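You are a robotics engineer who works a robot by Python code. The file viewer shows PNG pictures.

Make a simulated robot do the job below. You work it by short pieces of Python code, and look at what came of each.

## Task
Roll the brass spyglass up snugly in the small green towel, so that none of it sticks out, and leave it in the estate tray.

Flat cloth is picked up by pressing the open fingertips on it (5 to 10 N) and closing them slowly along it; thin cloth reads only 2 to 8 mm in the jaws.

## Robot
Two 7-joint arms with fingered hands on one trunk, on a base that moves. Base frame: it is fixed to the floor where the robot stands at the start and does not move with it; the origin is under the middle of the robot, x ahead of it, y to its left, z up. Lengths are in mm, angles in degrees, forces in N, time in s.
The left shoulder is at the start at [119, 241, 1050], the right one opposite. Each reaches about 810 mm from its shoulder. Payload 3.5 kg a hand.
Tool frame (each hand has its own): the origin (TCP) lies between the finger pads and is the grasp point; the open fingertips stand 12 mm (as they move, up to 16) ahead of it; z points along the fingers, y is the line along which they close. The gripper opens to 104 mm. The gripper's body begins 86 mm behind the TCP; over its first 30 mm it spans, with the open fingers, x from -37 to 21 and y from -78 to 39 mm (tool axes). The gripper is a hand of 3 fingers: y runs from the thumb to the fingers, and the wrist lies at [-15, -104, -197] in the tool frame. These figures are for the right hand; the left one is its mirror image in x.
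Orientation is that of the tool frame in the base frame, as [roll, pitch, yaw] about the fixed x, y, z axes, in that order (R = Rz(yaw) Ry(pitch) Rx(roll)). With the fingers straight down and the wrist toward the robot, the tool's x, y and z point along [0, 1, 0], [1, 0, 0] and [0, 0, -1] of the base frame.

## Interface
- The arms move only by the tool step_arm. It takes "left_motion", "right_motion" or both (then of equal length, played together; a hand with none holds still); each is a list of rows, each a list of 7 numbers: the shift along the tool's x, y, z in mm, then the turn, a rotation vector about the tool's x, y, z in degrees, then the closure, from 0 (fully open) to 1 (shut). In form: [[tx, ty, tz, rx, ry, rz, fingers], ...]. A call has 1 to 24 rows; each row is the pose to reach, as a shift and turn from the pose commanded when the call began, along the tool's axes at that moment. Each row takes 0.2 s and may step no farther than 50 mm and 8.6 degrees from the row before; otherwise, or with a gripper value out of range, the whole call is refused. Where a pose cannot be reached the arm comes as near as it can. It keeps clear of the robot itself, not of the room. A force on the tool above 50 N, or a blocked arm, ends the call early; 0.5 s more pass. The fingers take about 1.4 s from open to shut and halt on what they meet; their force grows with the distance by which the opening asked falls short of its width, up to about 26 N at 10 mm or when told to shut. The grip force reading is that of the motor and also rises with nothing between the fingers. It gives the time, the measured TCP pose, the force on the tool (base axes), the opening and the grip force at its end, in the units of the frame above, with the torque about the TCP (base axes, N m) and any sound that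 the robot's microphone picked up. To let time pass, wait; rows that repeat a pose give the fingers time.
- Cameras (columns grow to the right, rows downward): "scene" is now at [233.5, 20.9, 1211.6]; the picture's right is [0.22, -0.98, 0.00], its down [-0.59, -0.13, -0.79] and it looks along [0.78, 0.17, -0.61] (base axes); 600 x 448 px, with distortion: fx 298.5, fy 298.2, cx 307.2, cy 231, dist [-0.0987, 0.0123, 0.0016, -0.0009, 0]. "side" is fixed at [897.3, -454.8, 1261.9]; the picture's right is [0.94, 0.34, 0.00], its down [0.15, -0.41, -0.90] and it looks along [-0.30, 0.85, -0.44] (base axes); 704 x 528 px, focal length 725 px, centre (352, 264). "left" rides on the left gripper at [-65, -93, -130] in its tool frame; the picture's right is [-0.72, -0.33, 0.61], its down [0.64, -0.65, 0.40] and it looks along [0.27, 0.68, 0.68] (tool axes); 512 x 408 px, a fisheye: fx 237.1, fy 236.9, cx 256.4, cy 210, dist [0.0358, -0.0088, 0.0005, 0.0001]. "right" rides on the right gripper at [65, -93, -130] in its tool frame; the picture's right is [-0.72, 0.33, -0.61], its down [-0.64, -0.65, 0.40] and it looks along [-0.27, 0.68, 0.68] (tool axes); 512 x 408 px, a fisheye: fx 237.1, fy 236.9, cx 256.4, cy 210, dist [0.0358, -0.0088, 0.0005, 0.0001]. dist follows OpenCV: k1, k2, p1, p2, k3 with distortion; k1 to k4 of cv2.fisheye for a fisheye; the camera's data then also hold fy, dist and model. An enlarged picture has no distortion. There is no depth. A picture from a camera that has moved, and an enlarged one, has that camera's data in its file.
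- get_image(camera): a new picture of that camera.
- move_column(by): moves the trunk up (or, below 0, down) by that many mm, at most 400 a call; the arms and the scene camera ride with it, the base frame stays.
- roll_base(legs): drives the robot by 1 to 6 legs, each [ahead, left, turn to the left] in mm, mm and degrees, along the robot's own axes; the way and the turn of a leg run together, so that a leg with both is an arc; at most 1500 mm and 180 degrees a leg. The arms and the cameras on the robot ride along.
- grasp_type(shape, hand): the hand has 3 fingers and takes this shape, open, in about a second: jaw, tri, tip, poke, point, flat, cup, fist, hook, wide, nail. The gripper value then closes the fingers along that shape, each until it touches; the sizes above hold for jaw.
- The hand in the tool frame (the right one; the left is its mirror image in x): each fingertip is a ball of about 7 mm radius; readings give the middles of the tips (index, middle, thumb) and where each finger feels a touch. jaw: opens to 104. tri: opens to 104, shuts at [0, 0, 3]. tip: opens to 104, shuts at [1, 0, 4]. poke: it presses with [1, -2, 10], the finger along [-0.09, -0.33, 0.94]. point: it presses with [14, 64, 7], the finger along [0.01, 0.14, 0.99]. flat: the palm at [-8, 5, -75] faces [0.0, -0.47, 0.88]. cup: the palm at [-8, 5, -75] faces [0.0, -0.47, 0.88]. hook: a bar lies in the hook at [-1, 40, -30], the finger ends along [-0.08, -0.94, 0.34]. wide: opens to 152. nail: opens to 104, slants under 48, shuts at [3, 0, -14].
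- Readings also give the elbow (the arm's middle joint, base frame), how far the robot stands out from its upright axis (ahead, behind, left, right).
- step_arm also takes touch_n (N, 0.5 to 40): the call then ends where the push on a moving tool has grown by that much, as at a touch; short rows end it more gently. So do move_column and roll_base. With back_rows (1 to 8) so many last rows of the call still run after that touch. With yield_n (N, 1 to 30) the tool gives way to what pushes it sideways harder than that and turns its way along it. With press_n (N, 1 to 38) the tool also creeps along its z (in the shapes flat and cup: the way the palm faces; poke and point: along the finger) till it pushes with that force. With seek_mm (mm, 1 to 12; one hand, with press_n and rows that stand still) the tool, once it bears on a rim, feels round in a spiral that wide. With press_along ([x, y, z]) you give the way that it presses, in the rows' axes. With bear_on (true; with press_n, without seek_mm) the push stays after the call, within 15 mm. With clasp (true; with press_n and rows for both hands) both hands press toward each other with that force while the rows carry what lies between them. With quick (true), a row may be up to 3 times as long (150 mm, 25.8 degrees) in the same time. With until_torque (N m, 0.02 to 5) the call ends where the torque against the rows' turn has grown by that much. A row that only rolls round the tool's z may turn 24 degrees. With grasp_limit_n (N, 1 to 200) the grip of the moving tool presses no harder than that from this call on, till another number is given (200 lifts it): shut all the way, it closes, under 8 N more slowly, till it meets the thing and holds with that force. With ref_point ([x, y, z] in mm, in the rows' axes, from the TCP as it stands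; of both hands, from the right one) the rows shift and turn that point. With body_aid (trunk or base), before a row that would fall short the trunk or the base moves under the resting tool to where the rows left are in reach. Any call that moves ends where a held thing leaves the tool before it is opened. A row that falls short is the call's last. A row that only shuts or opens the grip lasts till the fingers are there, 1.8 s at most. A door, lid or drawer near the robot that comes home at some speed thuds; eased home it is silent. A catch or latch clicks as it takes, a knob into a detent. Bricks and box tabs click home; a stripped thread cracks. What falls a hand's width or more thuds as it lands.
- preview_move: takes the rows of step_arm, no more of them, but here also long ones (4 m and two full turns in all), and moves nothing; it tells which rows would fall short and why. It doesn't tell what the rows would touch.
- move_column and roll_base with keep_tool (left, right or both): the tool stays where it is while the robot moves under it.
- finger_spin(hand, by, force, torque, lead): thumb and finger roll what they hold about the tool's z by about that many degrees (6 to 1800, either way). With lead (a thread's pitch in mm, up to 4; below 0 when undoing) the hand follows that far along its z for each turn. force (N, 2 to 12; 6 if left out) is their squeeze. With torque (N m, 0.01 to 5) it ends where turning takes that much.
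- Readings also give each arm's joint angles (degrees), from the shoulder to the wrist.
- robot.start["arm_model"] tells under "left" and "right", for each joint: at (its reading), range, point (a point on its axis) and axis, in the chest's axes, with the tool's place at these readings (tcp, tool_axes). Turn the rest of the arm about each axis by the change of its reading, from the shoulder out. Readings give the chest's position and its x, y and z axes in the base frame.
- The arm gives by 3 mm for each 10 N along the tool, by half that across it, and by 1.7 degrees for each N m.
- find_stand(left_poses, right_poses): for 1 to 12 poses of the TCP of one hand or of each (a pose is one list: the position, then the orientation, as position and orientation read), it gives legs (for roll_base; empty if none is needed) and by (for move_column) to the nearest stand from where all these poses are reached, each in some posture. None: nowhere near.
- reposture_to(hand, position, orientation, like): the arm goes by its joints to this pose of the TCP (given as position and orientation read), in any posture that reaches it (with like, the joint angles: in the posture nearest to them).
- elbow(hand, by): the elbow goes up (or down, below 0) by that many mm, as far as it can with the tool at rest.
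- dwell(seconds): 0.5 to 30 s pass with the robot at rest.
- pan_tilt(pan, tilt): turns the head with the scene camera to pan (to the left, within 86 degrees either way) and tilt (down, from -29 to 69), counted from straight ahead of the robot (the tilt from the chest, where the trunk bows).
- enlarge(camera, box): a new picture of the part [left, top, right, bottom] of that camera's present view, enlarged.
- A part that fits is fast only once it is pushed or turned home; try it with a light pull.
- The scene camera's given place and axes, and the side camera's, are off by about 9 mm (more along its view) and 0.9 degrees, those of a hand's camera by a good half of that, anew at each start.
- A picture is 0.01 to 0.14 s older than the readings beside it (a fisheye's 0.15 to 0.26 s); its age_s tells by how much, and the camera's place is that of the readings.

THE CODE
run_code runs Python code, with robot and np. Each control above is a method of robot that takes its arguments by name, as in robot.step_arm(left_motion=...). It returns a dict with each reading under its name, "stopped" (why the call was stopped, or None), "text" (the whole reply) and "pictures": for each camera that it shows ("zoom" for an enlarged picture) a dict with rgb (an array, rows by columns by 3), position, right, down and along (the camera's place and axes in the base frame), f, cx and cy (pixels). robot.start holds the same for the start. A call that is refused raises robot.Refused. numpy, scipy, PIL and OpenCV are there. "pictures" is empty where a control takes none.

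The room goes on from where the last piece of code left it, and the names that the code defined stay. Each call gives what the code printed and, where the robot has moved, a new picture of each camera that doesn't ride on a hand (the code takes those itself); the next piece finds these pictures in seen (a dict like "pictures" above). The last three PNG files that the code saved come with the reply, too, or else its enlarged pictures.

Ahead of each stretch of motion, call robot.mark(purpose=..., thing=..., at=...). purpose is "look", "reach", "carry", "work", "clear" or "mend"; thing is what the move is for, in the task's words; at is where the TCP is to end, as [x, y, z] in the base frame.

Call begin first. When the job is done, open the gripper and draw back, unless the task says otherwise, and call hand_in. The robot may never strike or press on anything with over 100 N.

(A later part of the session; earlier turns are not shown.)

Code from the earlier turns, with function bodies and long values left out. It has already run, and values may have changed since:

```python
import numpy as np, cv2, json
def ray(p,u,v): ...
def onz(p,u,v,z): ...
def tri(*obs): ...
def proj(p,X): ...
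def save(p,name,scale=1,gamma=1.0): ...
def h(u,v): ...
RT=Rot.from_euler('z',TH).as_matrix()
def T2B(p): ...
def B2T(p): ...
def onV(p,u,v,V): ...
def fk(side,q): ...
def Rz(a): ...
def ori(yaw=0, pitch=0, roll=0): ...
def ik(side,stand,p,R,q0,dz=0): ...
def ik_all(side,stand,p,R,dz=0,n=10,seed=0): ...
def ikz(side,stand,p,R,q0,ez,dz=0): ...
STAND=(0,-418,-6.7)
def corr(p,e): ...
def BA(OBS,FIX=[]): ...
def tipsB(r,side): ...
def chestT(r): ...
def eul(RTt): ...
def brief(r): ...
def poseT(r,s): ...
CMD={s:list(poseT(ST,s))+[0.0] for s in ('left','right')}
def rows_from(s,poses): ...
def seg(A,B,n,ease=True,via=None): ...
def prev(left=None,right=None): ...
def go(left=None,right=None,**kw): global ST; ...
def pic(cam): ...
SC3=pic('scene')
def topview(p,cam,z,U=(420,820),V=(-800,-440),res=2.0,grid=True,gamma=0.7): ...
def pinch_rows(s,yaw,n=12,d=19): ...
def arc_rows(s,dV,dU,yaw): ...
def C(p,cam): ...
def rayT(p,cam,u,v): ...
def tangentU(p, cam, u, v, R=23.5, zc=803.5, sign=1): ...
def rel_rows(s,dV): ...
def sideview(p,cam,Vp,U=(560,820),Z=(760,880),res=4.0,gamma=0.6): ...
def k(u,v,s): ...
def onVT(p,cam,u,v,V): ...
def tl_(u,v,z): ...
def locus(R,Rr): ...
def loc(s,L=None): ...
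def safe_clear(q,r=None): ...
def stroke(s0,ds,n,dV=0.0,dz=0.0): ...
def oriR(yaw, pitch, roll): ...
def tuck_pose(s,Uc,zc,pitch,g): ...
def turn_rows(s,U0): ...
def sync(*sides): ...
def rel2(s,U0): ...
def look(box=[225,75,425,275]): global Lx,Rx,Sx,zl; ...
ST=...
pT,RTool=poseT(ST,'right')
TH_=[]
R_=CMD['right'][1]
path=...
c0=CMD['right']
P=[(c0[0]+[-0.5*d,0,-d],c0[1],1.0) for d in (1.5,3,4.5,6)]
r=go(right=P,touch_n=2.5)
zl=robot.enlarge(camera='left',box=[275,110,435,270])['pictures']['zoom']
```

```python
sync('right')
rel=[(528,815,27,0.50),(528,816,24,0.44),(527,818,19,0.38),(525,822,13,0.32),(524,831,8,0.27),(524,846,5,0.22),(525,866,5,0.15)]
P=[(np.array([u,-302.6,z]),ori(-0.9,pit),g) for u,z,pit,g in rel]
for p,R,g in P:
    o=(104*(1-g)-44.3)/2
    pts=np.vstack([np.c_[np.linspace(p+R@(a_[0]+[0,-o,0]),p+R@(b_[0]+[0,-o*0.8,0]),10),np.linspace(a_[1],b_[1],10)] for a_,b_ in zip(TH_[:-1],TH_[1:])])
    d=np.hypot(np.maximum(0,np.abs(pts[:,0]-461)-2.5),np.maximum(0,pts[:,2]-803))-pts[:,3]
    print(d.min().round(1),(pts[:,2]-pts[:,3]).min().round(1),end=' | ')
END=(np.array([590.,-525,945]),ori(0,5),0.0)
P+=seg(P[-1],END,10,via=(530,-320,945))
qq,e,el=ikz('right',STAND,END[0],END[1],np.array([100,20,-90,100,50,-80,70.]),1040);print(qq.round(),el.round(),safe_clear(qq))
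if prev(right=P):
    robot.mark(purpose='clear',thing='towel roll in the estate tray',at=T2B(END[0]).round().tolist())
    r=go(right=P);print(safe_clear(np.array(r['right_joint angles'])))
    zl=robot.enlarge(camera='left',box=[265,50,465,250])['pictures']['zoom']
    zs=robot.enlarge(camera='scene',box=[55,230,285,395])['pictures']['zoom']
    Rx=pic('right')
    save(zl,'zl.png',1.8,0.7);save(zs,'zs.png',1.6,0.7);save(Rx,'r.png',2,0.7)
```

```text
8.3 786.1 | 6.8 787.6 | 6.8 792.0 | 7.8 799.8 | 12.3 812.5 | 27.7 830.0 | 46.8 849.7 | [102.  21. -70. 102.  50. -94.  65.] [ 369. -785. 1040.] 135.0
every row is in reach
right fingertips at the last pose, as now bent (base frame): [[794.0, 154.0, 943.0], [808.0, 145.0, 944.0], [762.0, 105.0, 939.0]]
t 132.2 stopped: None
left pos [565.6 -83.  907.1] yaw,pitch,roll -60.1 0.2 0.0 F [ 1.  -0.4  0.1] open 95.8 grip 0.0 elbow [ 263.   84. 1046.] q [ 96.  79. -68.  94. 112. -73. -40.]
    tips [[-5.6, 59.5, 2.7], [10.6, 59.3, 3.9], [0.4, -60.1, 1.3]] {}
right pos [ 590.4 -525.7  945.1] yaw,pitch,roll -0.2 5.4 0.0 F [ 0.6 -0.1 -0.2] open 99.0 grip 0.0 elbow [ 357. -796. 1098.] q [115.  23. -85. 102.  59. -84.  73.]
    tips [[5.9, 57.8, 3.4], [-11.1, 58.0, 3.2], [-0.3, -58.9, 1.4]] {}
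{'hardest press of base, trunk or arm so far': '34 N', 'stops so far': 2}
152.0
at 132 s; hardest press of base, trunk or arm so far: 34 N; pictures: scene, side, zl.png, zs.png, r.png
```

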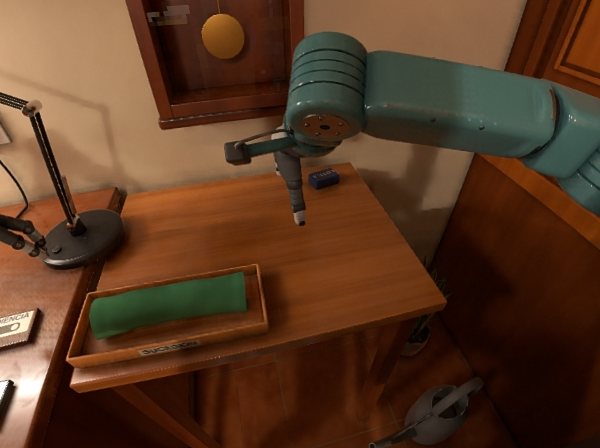

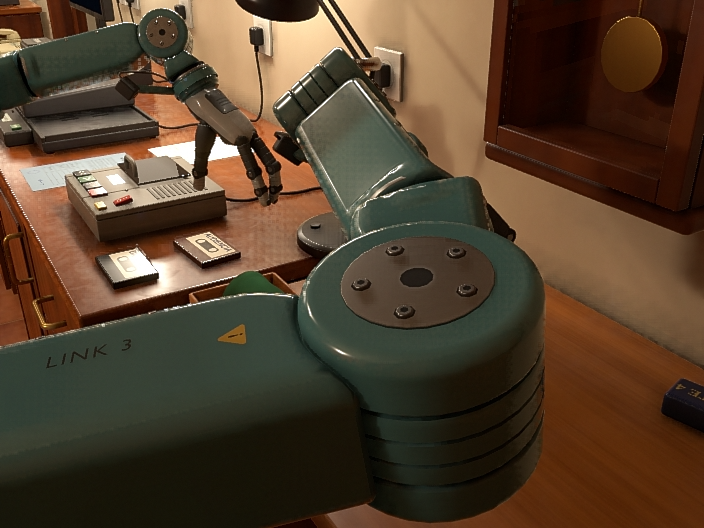

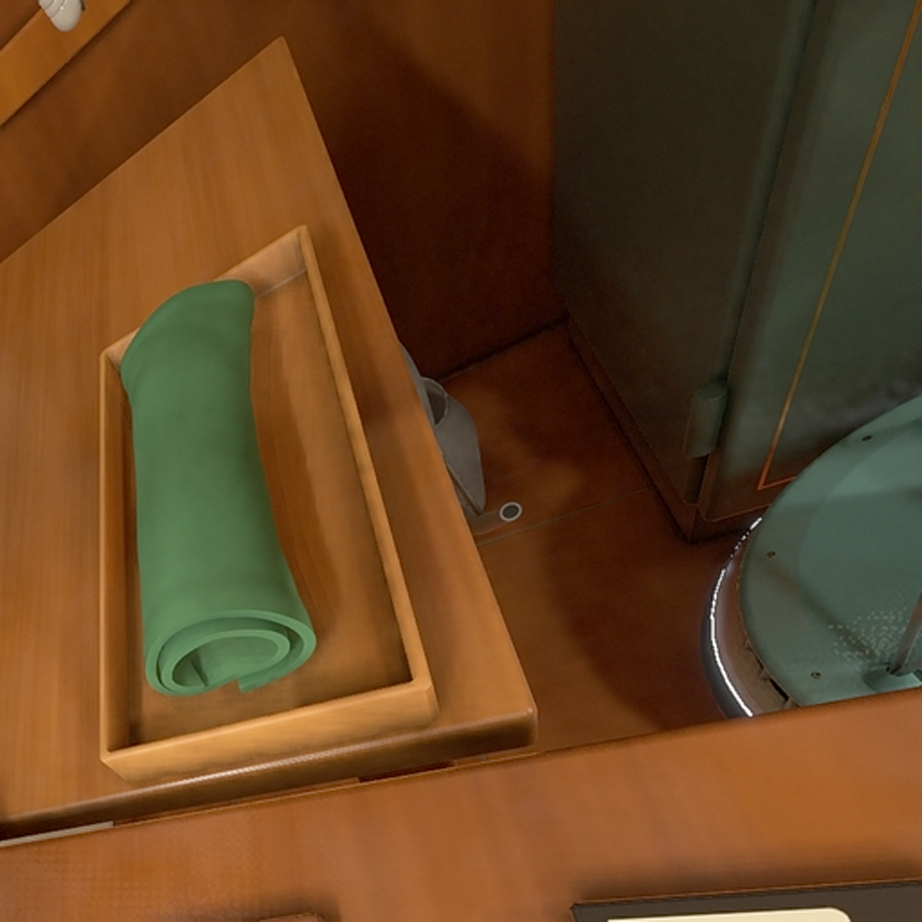

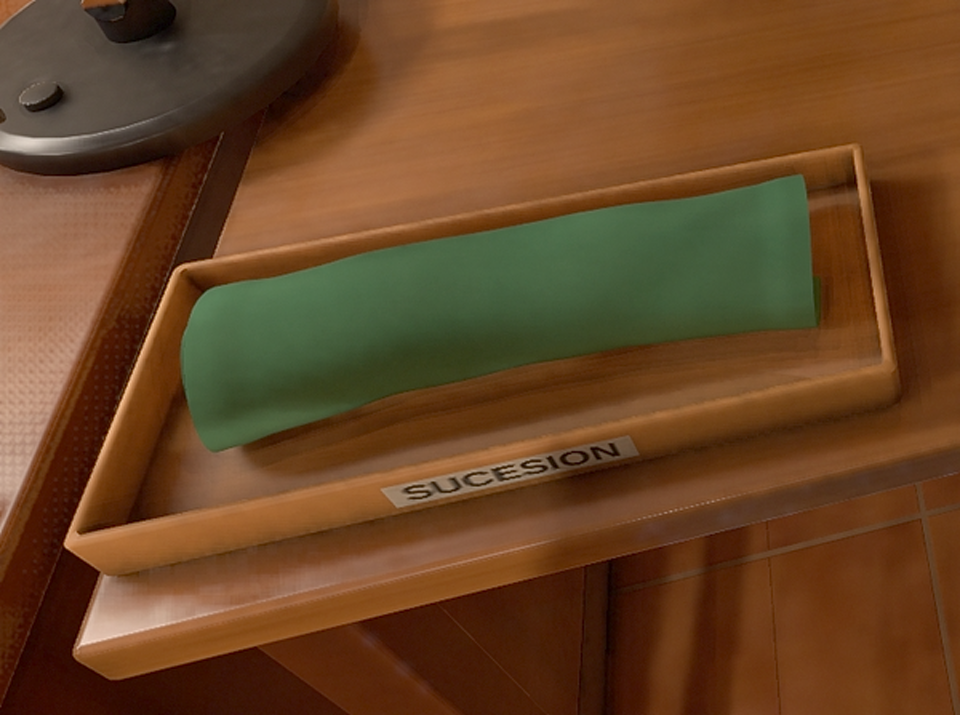

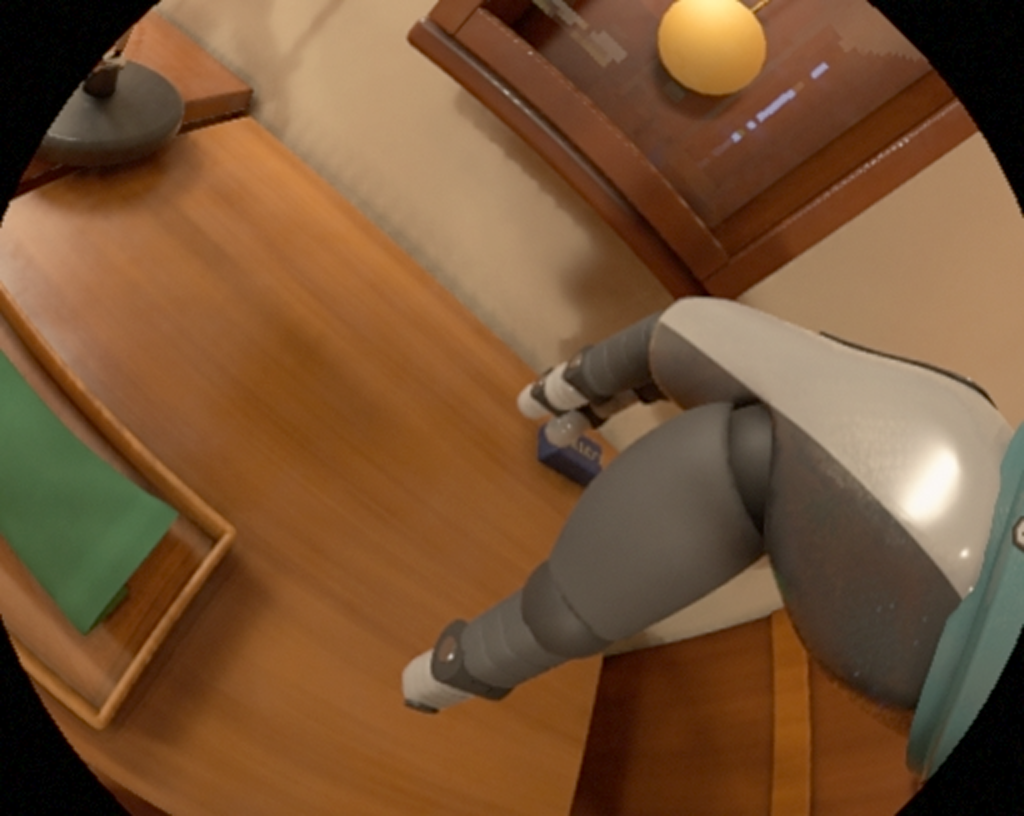

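```python
before=zl['rgb'].astype(float)
r=robot.dwell(seconds=3)
zl=robot.enlarge(camera='left',box=[265,50,465,250])['pictures']['zoom']
print('mean change',np.abs(cv2.GaussianBlur(zl['rgb'].astype(float),(5,5),0)-cv2.GaussianBlur(before,(5,5),0)).mean().round(2))
Sx=pic('scene')
for q in [(290,580),(268,500),(255,420),(251,340)]: print('rear',tangentU(zl,'left',*k(*q,1.8),R=0,zc=811))
for q in [(142,600),(137,520),(135,450),(122,380)]: print('front',tangentU(zl,'left',*k(*q,1.8),R=0,zc=811,sign=-1))
save(np.vstack([topview(zl,'left',811,U=(430,620),V=(-490,-130),res=2.5),topview(Sx,'scene',811,U=(430,620),V=(-490,-130),res=2.5)]),'top.png')
save(np.hstack([topview(SC3,'scene',790,U=(430,930),V=(-780,-130),res=1.1),topview(Sx,'scene',790,U=(430,930),V=(-780,-130),res=1.1)]),'cmp.png')
ze=robot.enlarge(camera='left',box=[320,170,400,240])['pictures']['zoom'];save(ze,'ze.png',1.5,0.6)
```

```text
mean change 3.17
rear (np.float64(496.3), np.float64(-215.5))
rear (np.float64(498.7), np.float64(-262.4))
rear (np.float64(497.7), np.float64(-315.4))
rear (np.float64(492.6), np.float64(-374.1))
front (np.float64(558.7), np.float64(-234.4))
front (np.float64(558.9), np.float64(-286.6))
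front (np.float64(557.7), np.float64(-338.6))
front (np.float64(563.2), np.float64(-404.8))
at 139 s; hardest press of base, trunk or arm so far: 34 N; pictures: scene, side, top.png, cmp.png, ze.png
```

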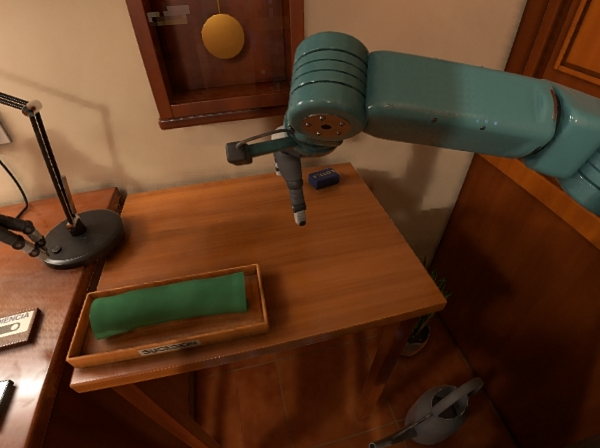

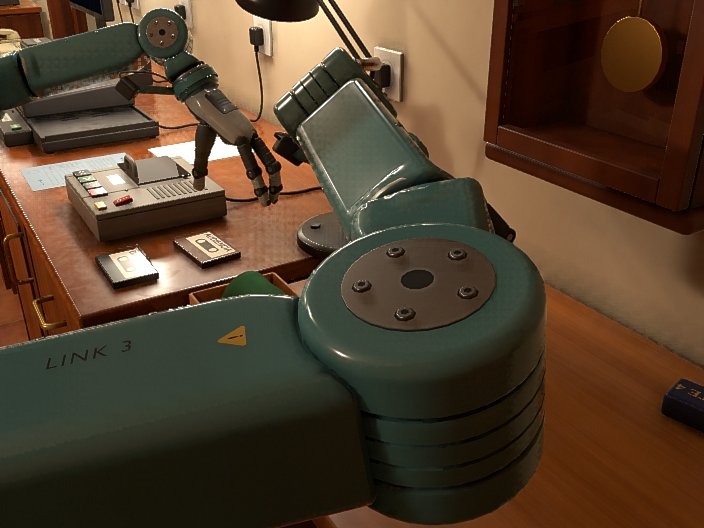

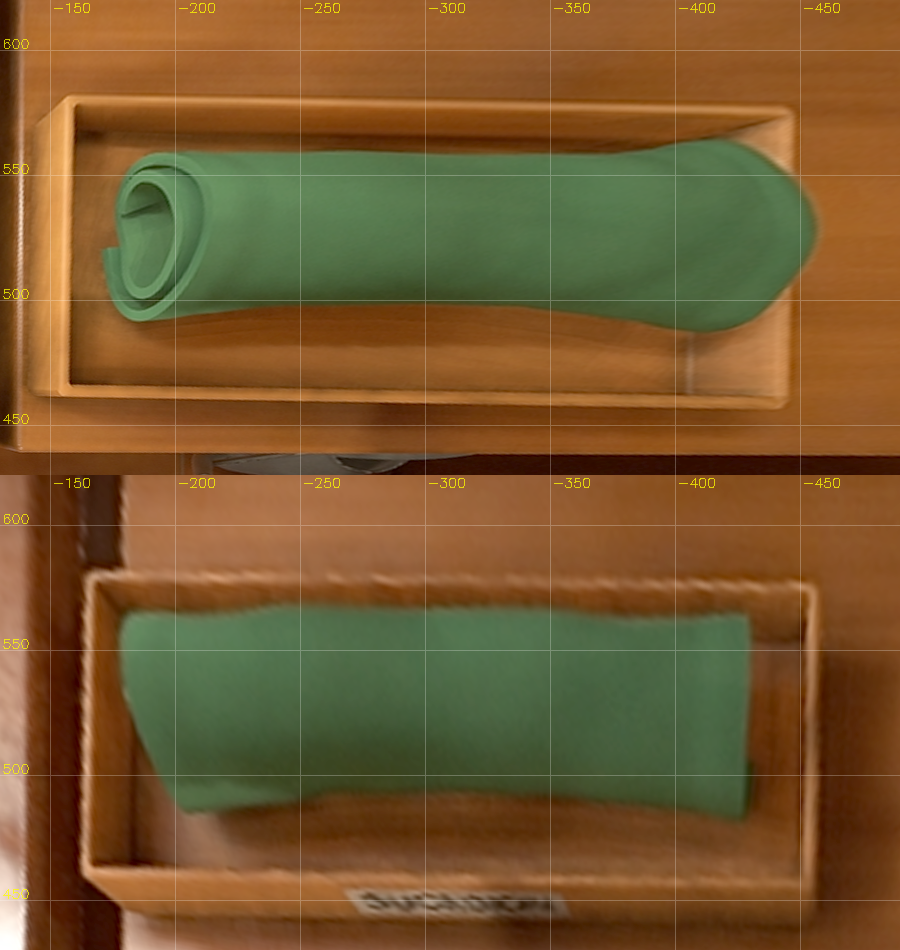

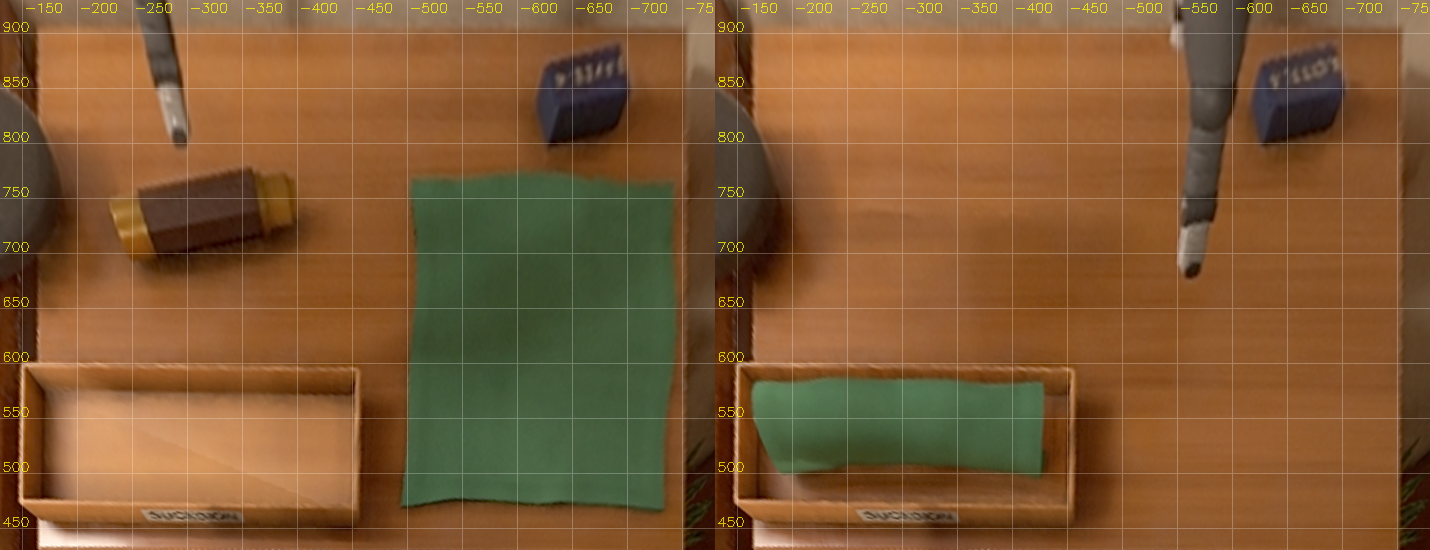

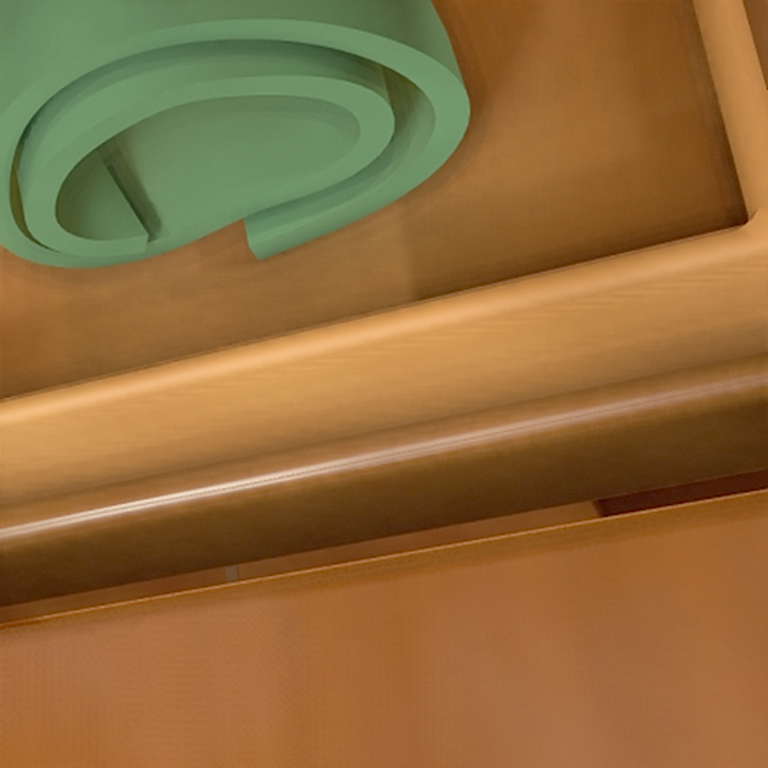

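Request:
hand_in()

```text
Handed in.
```

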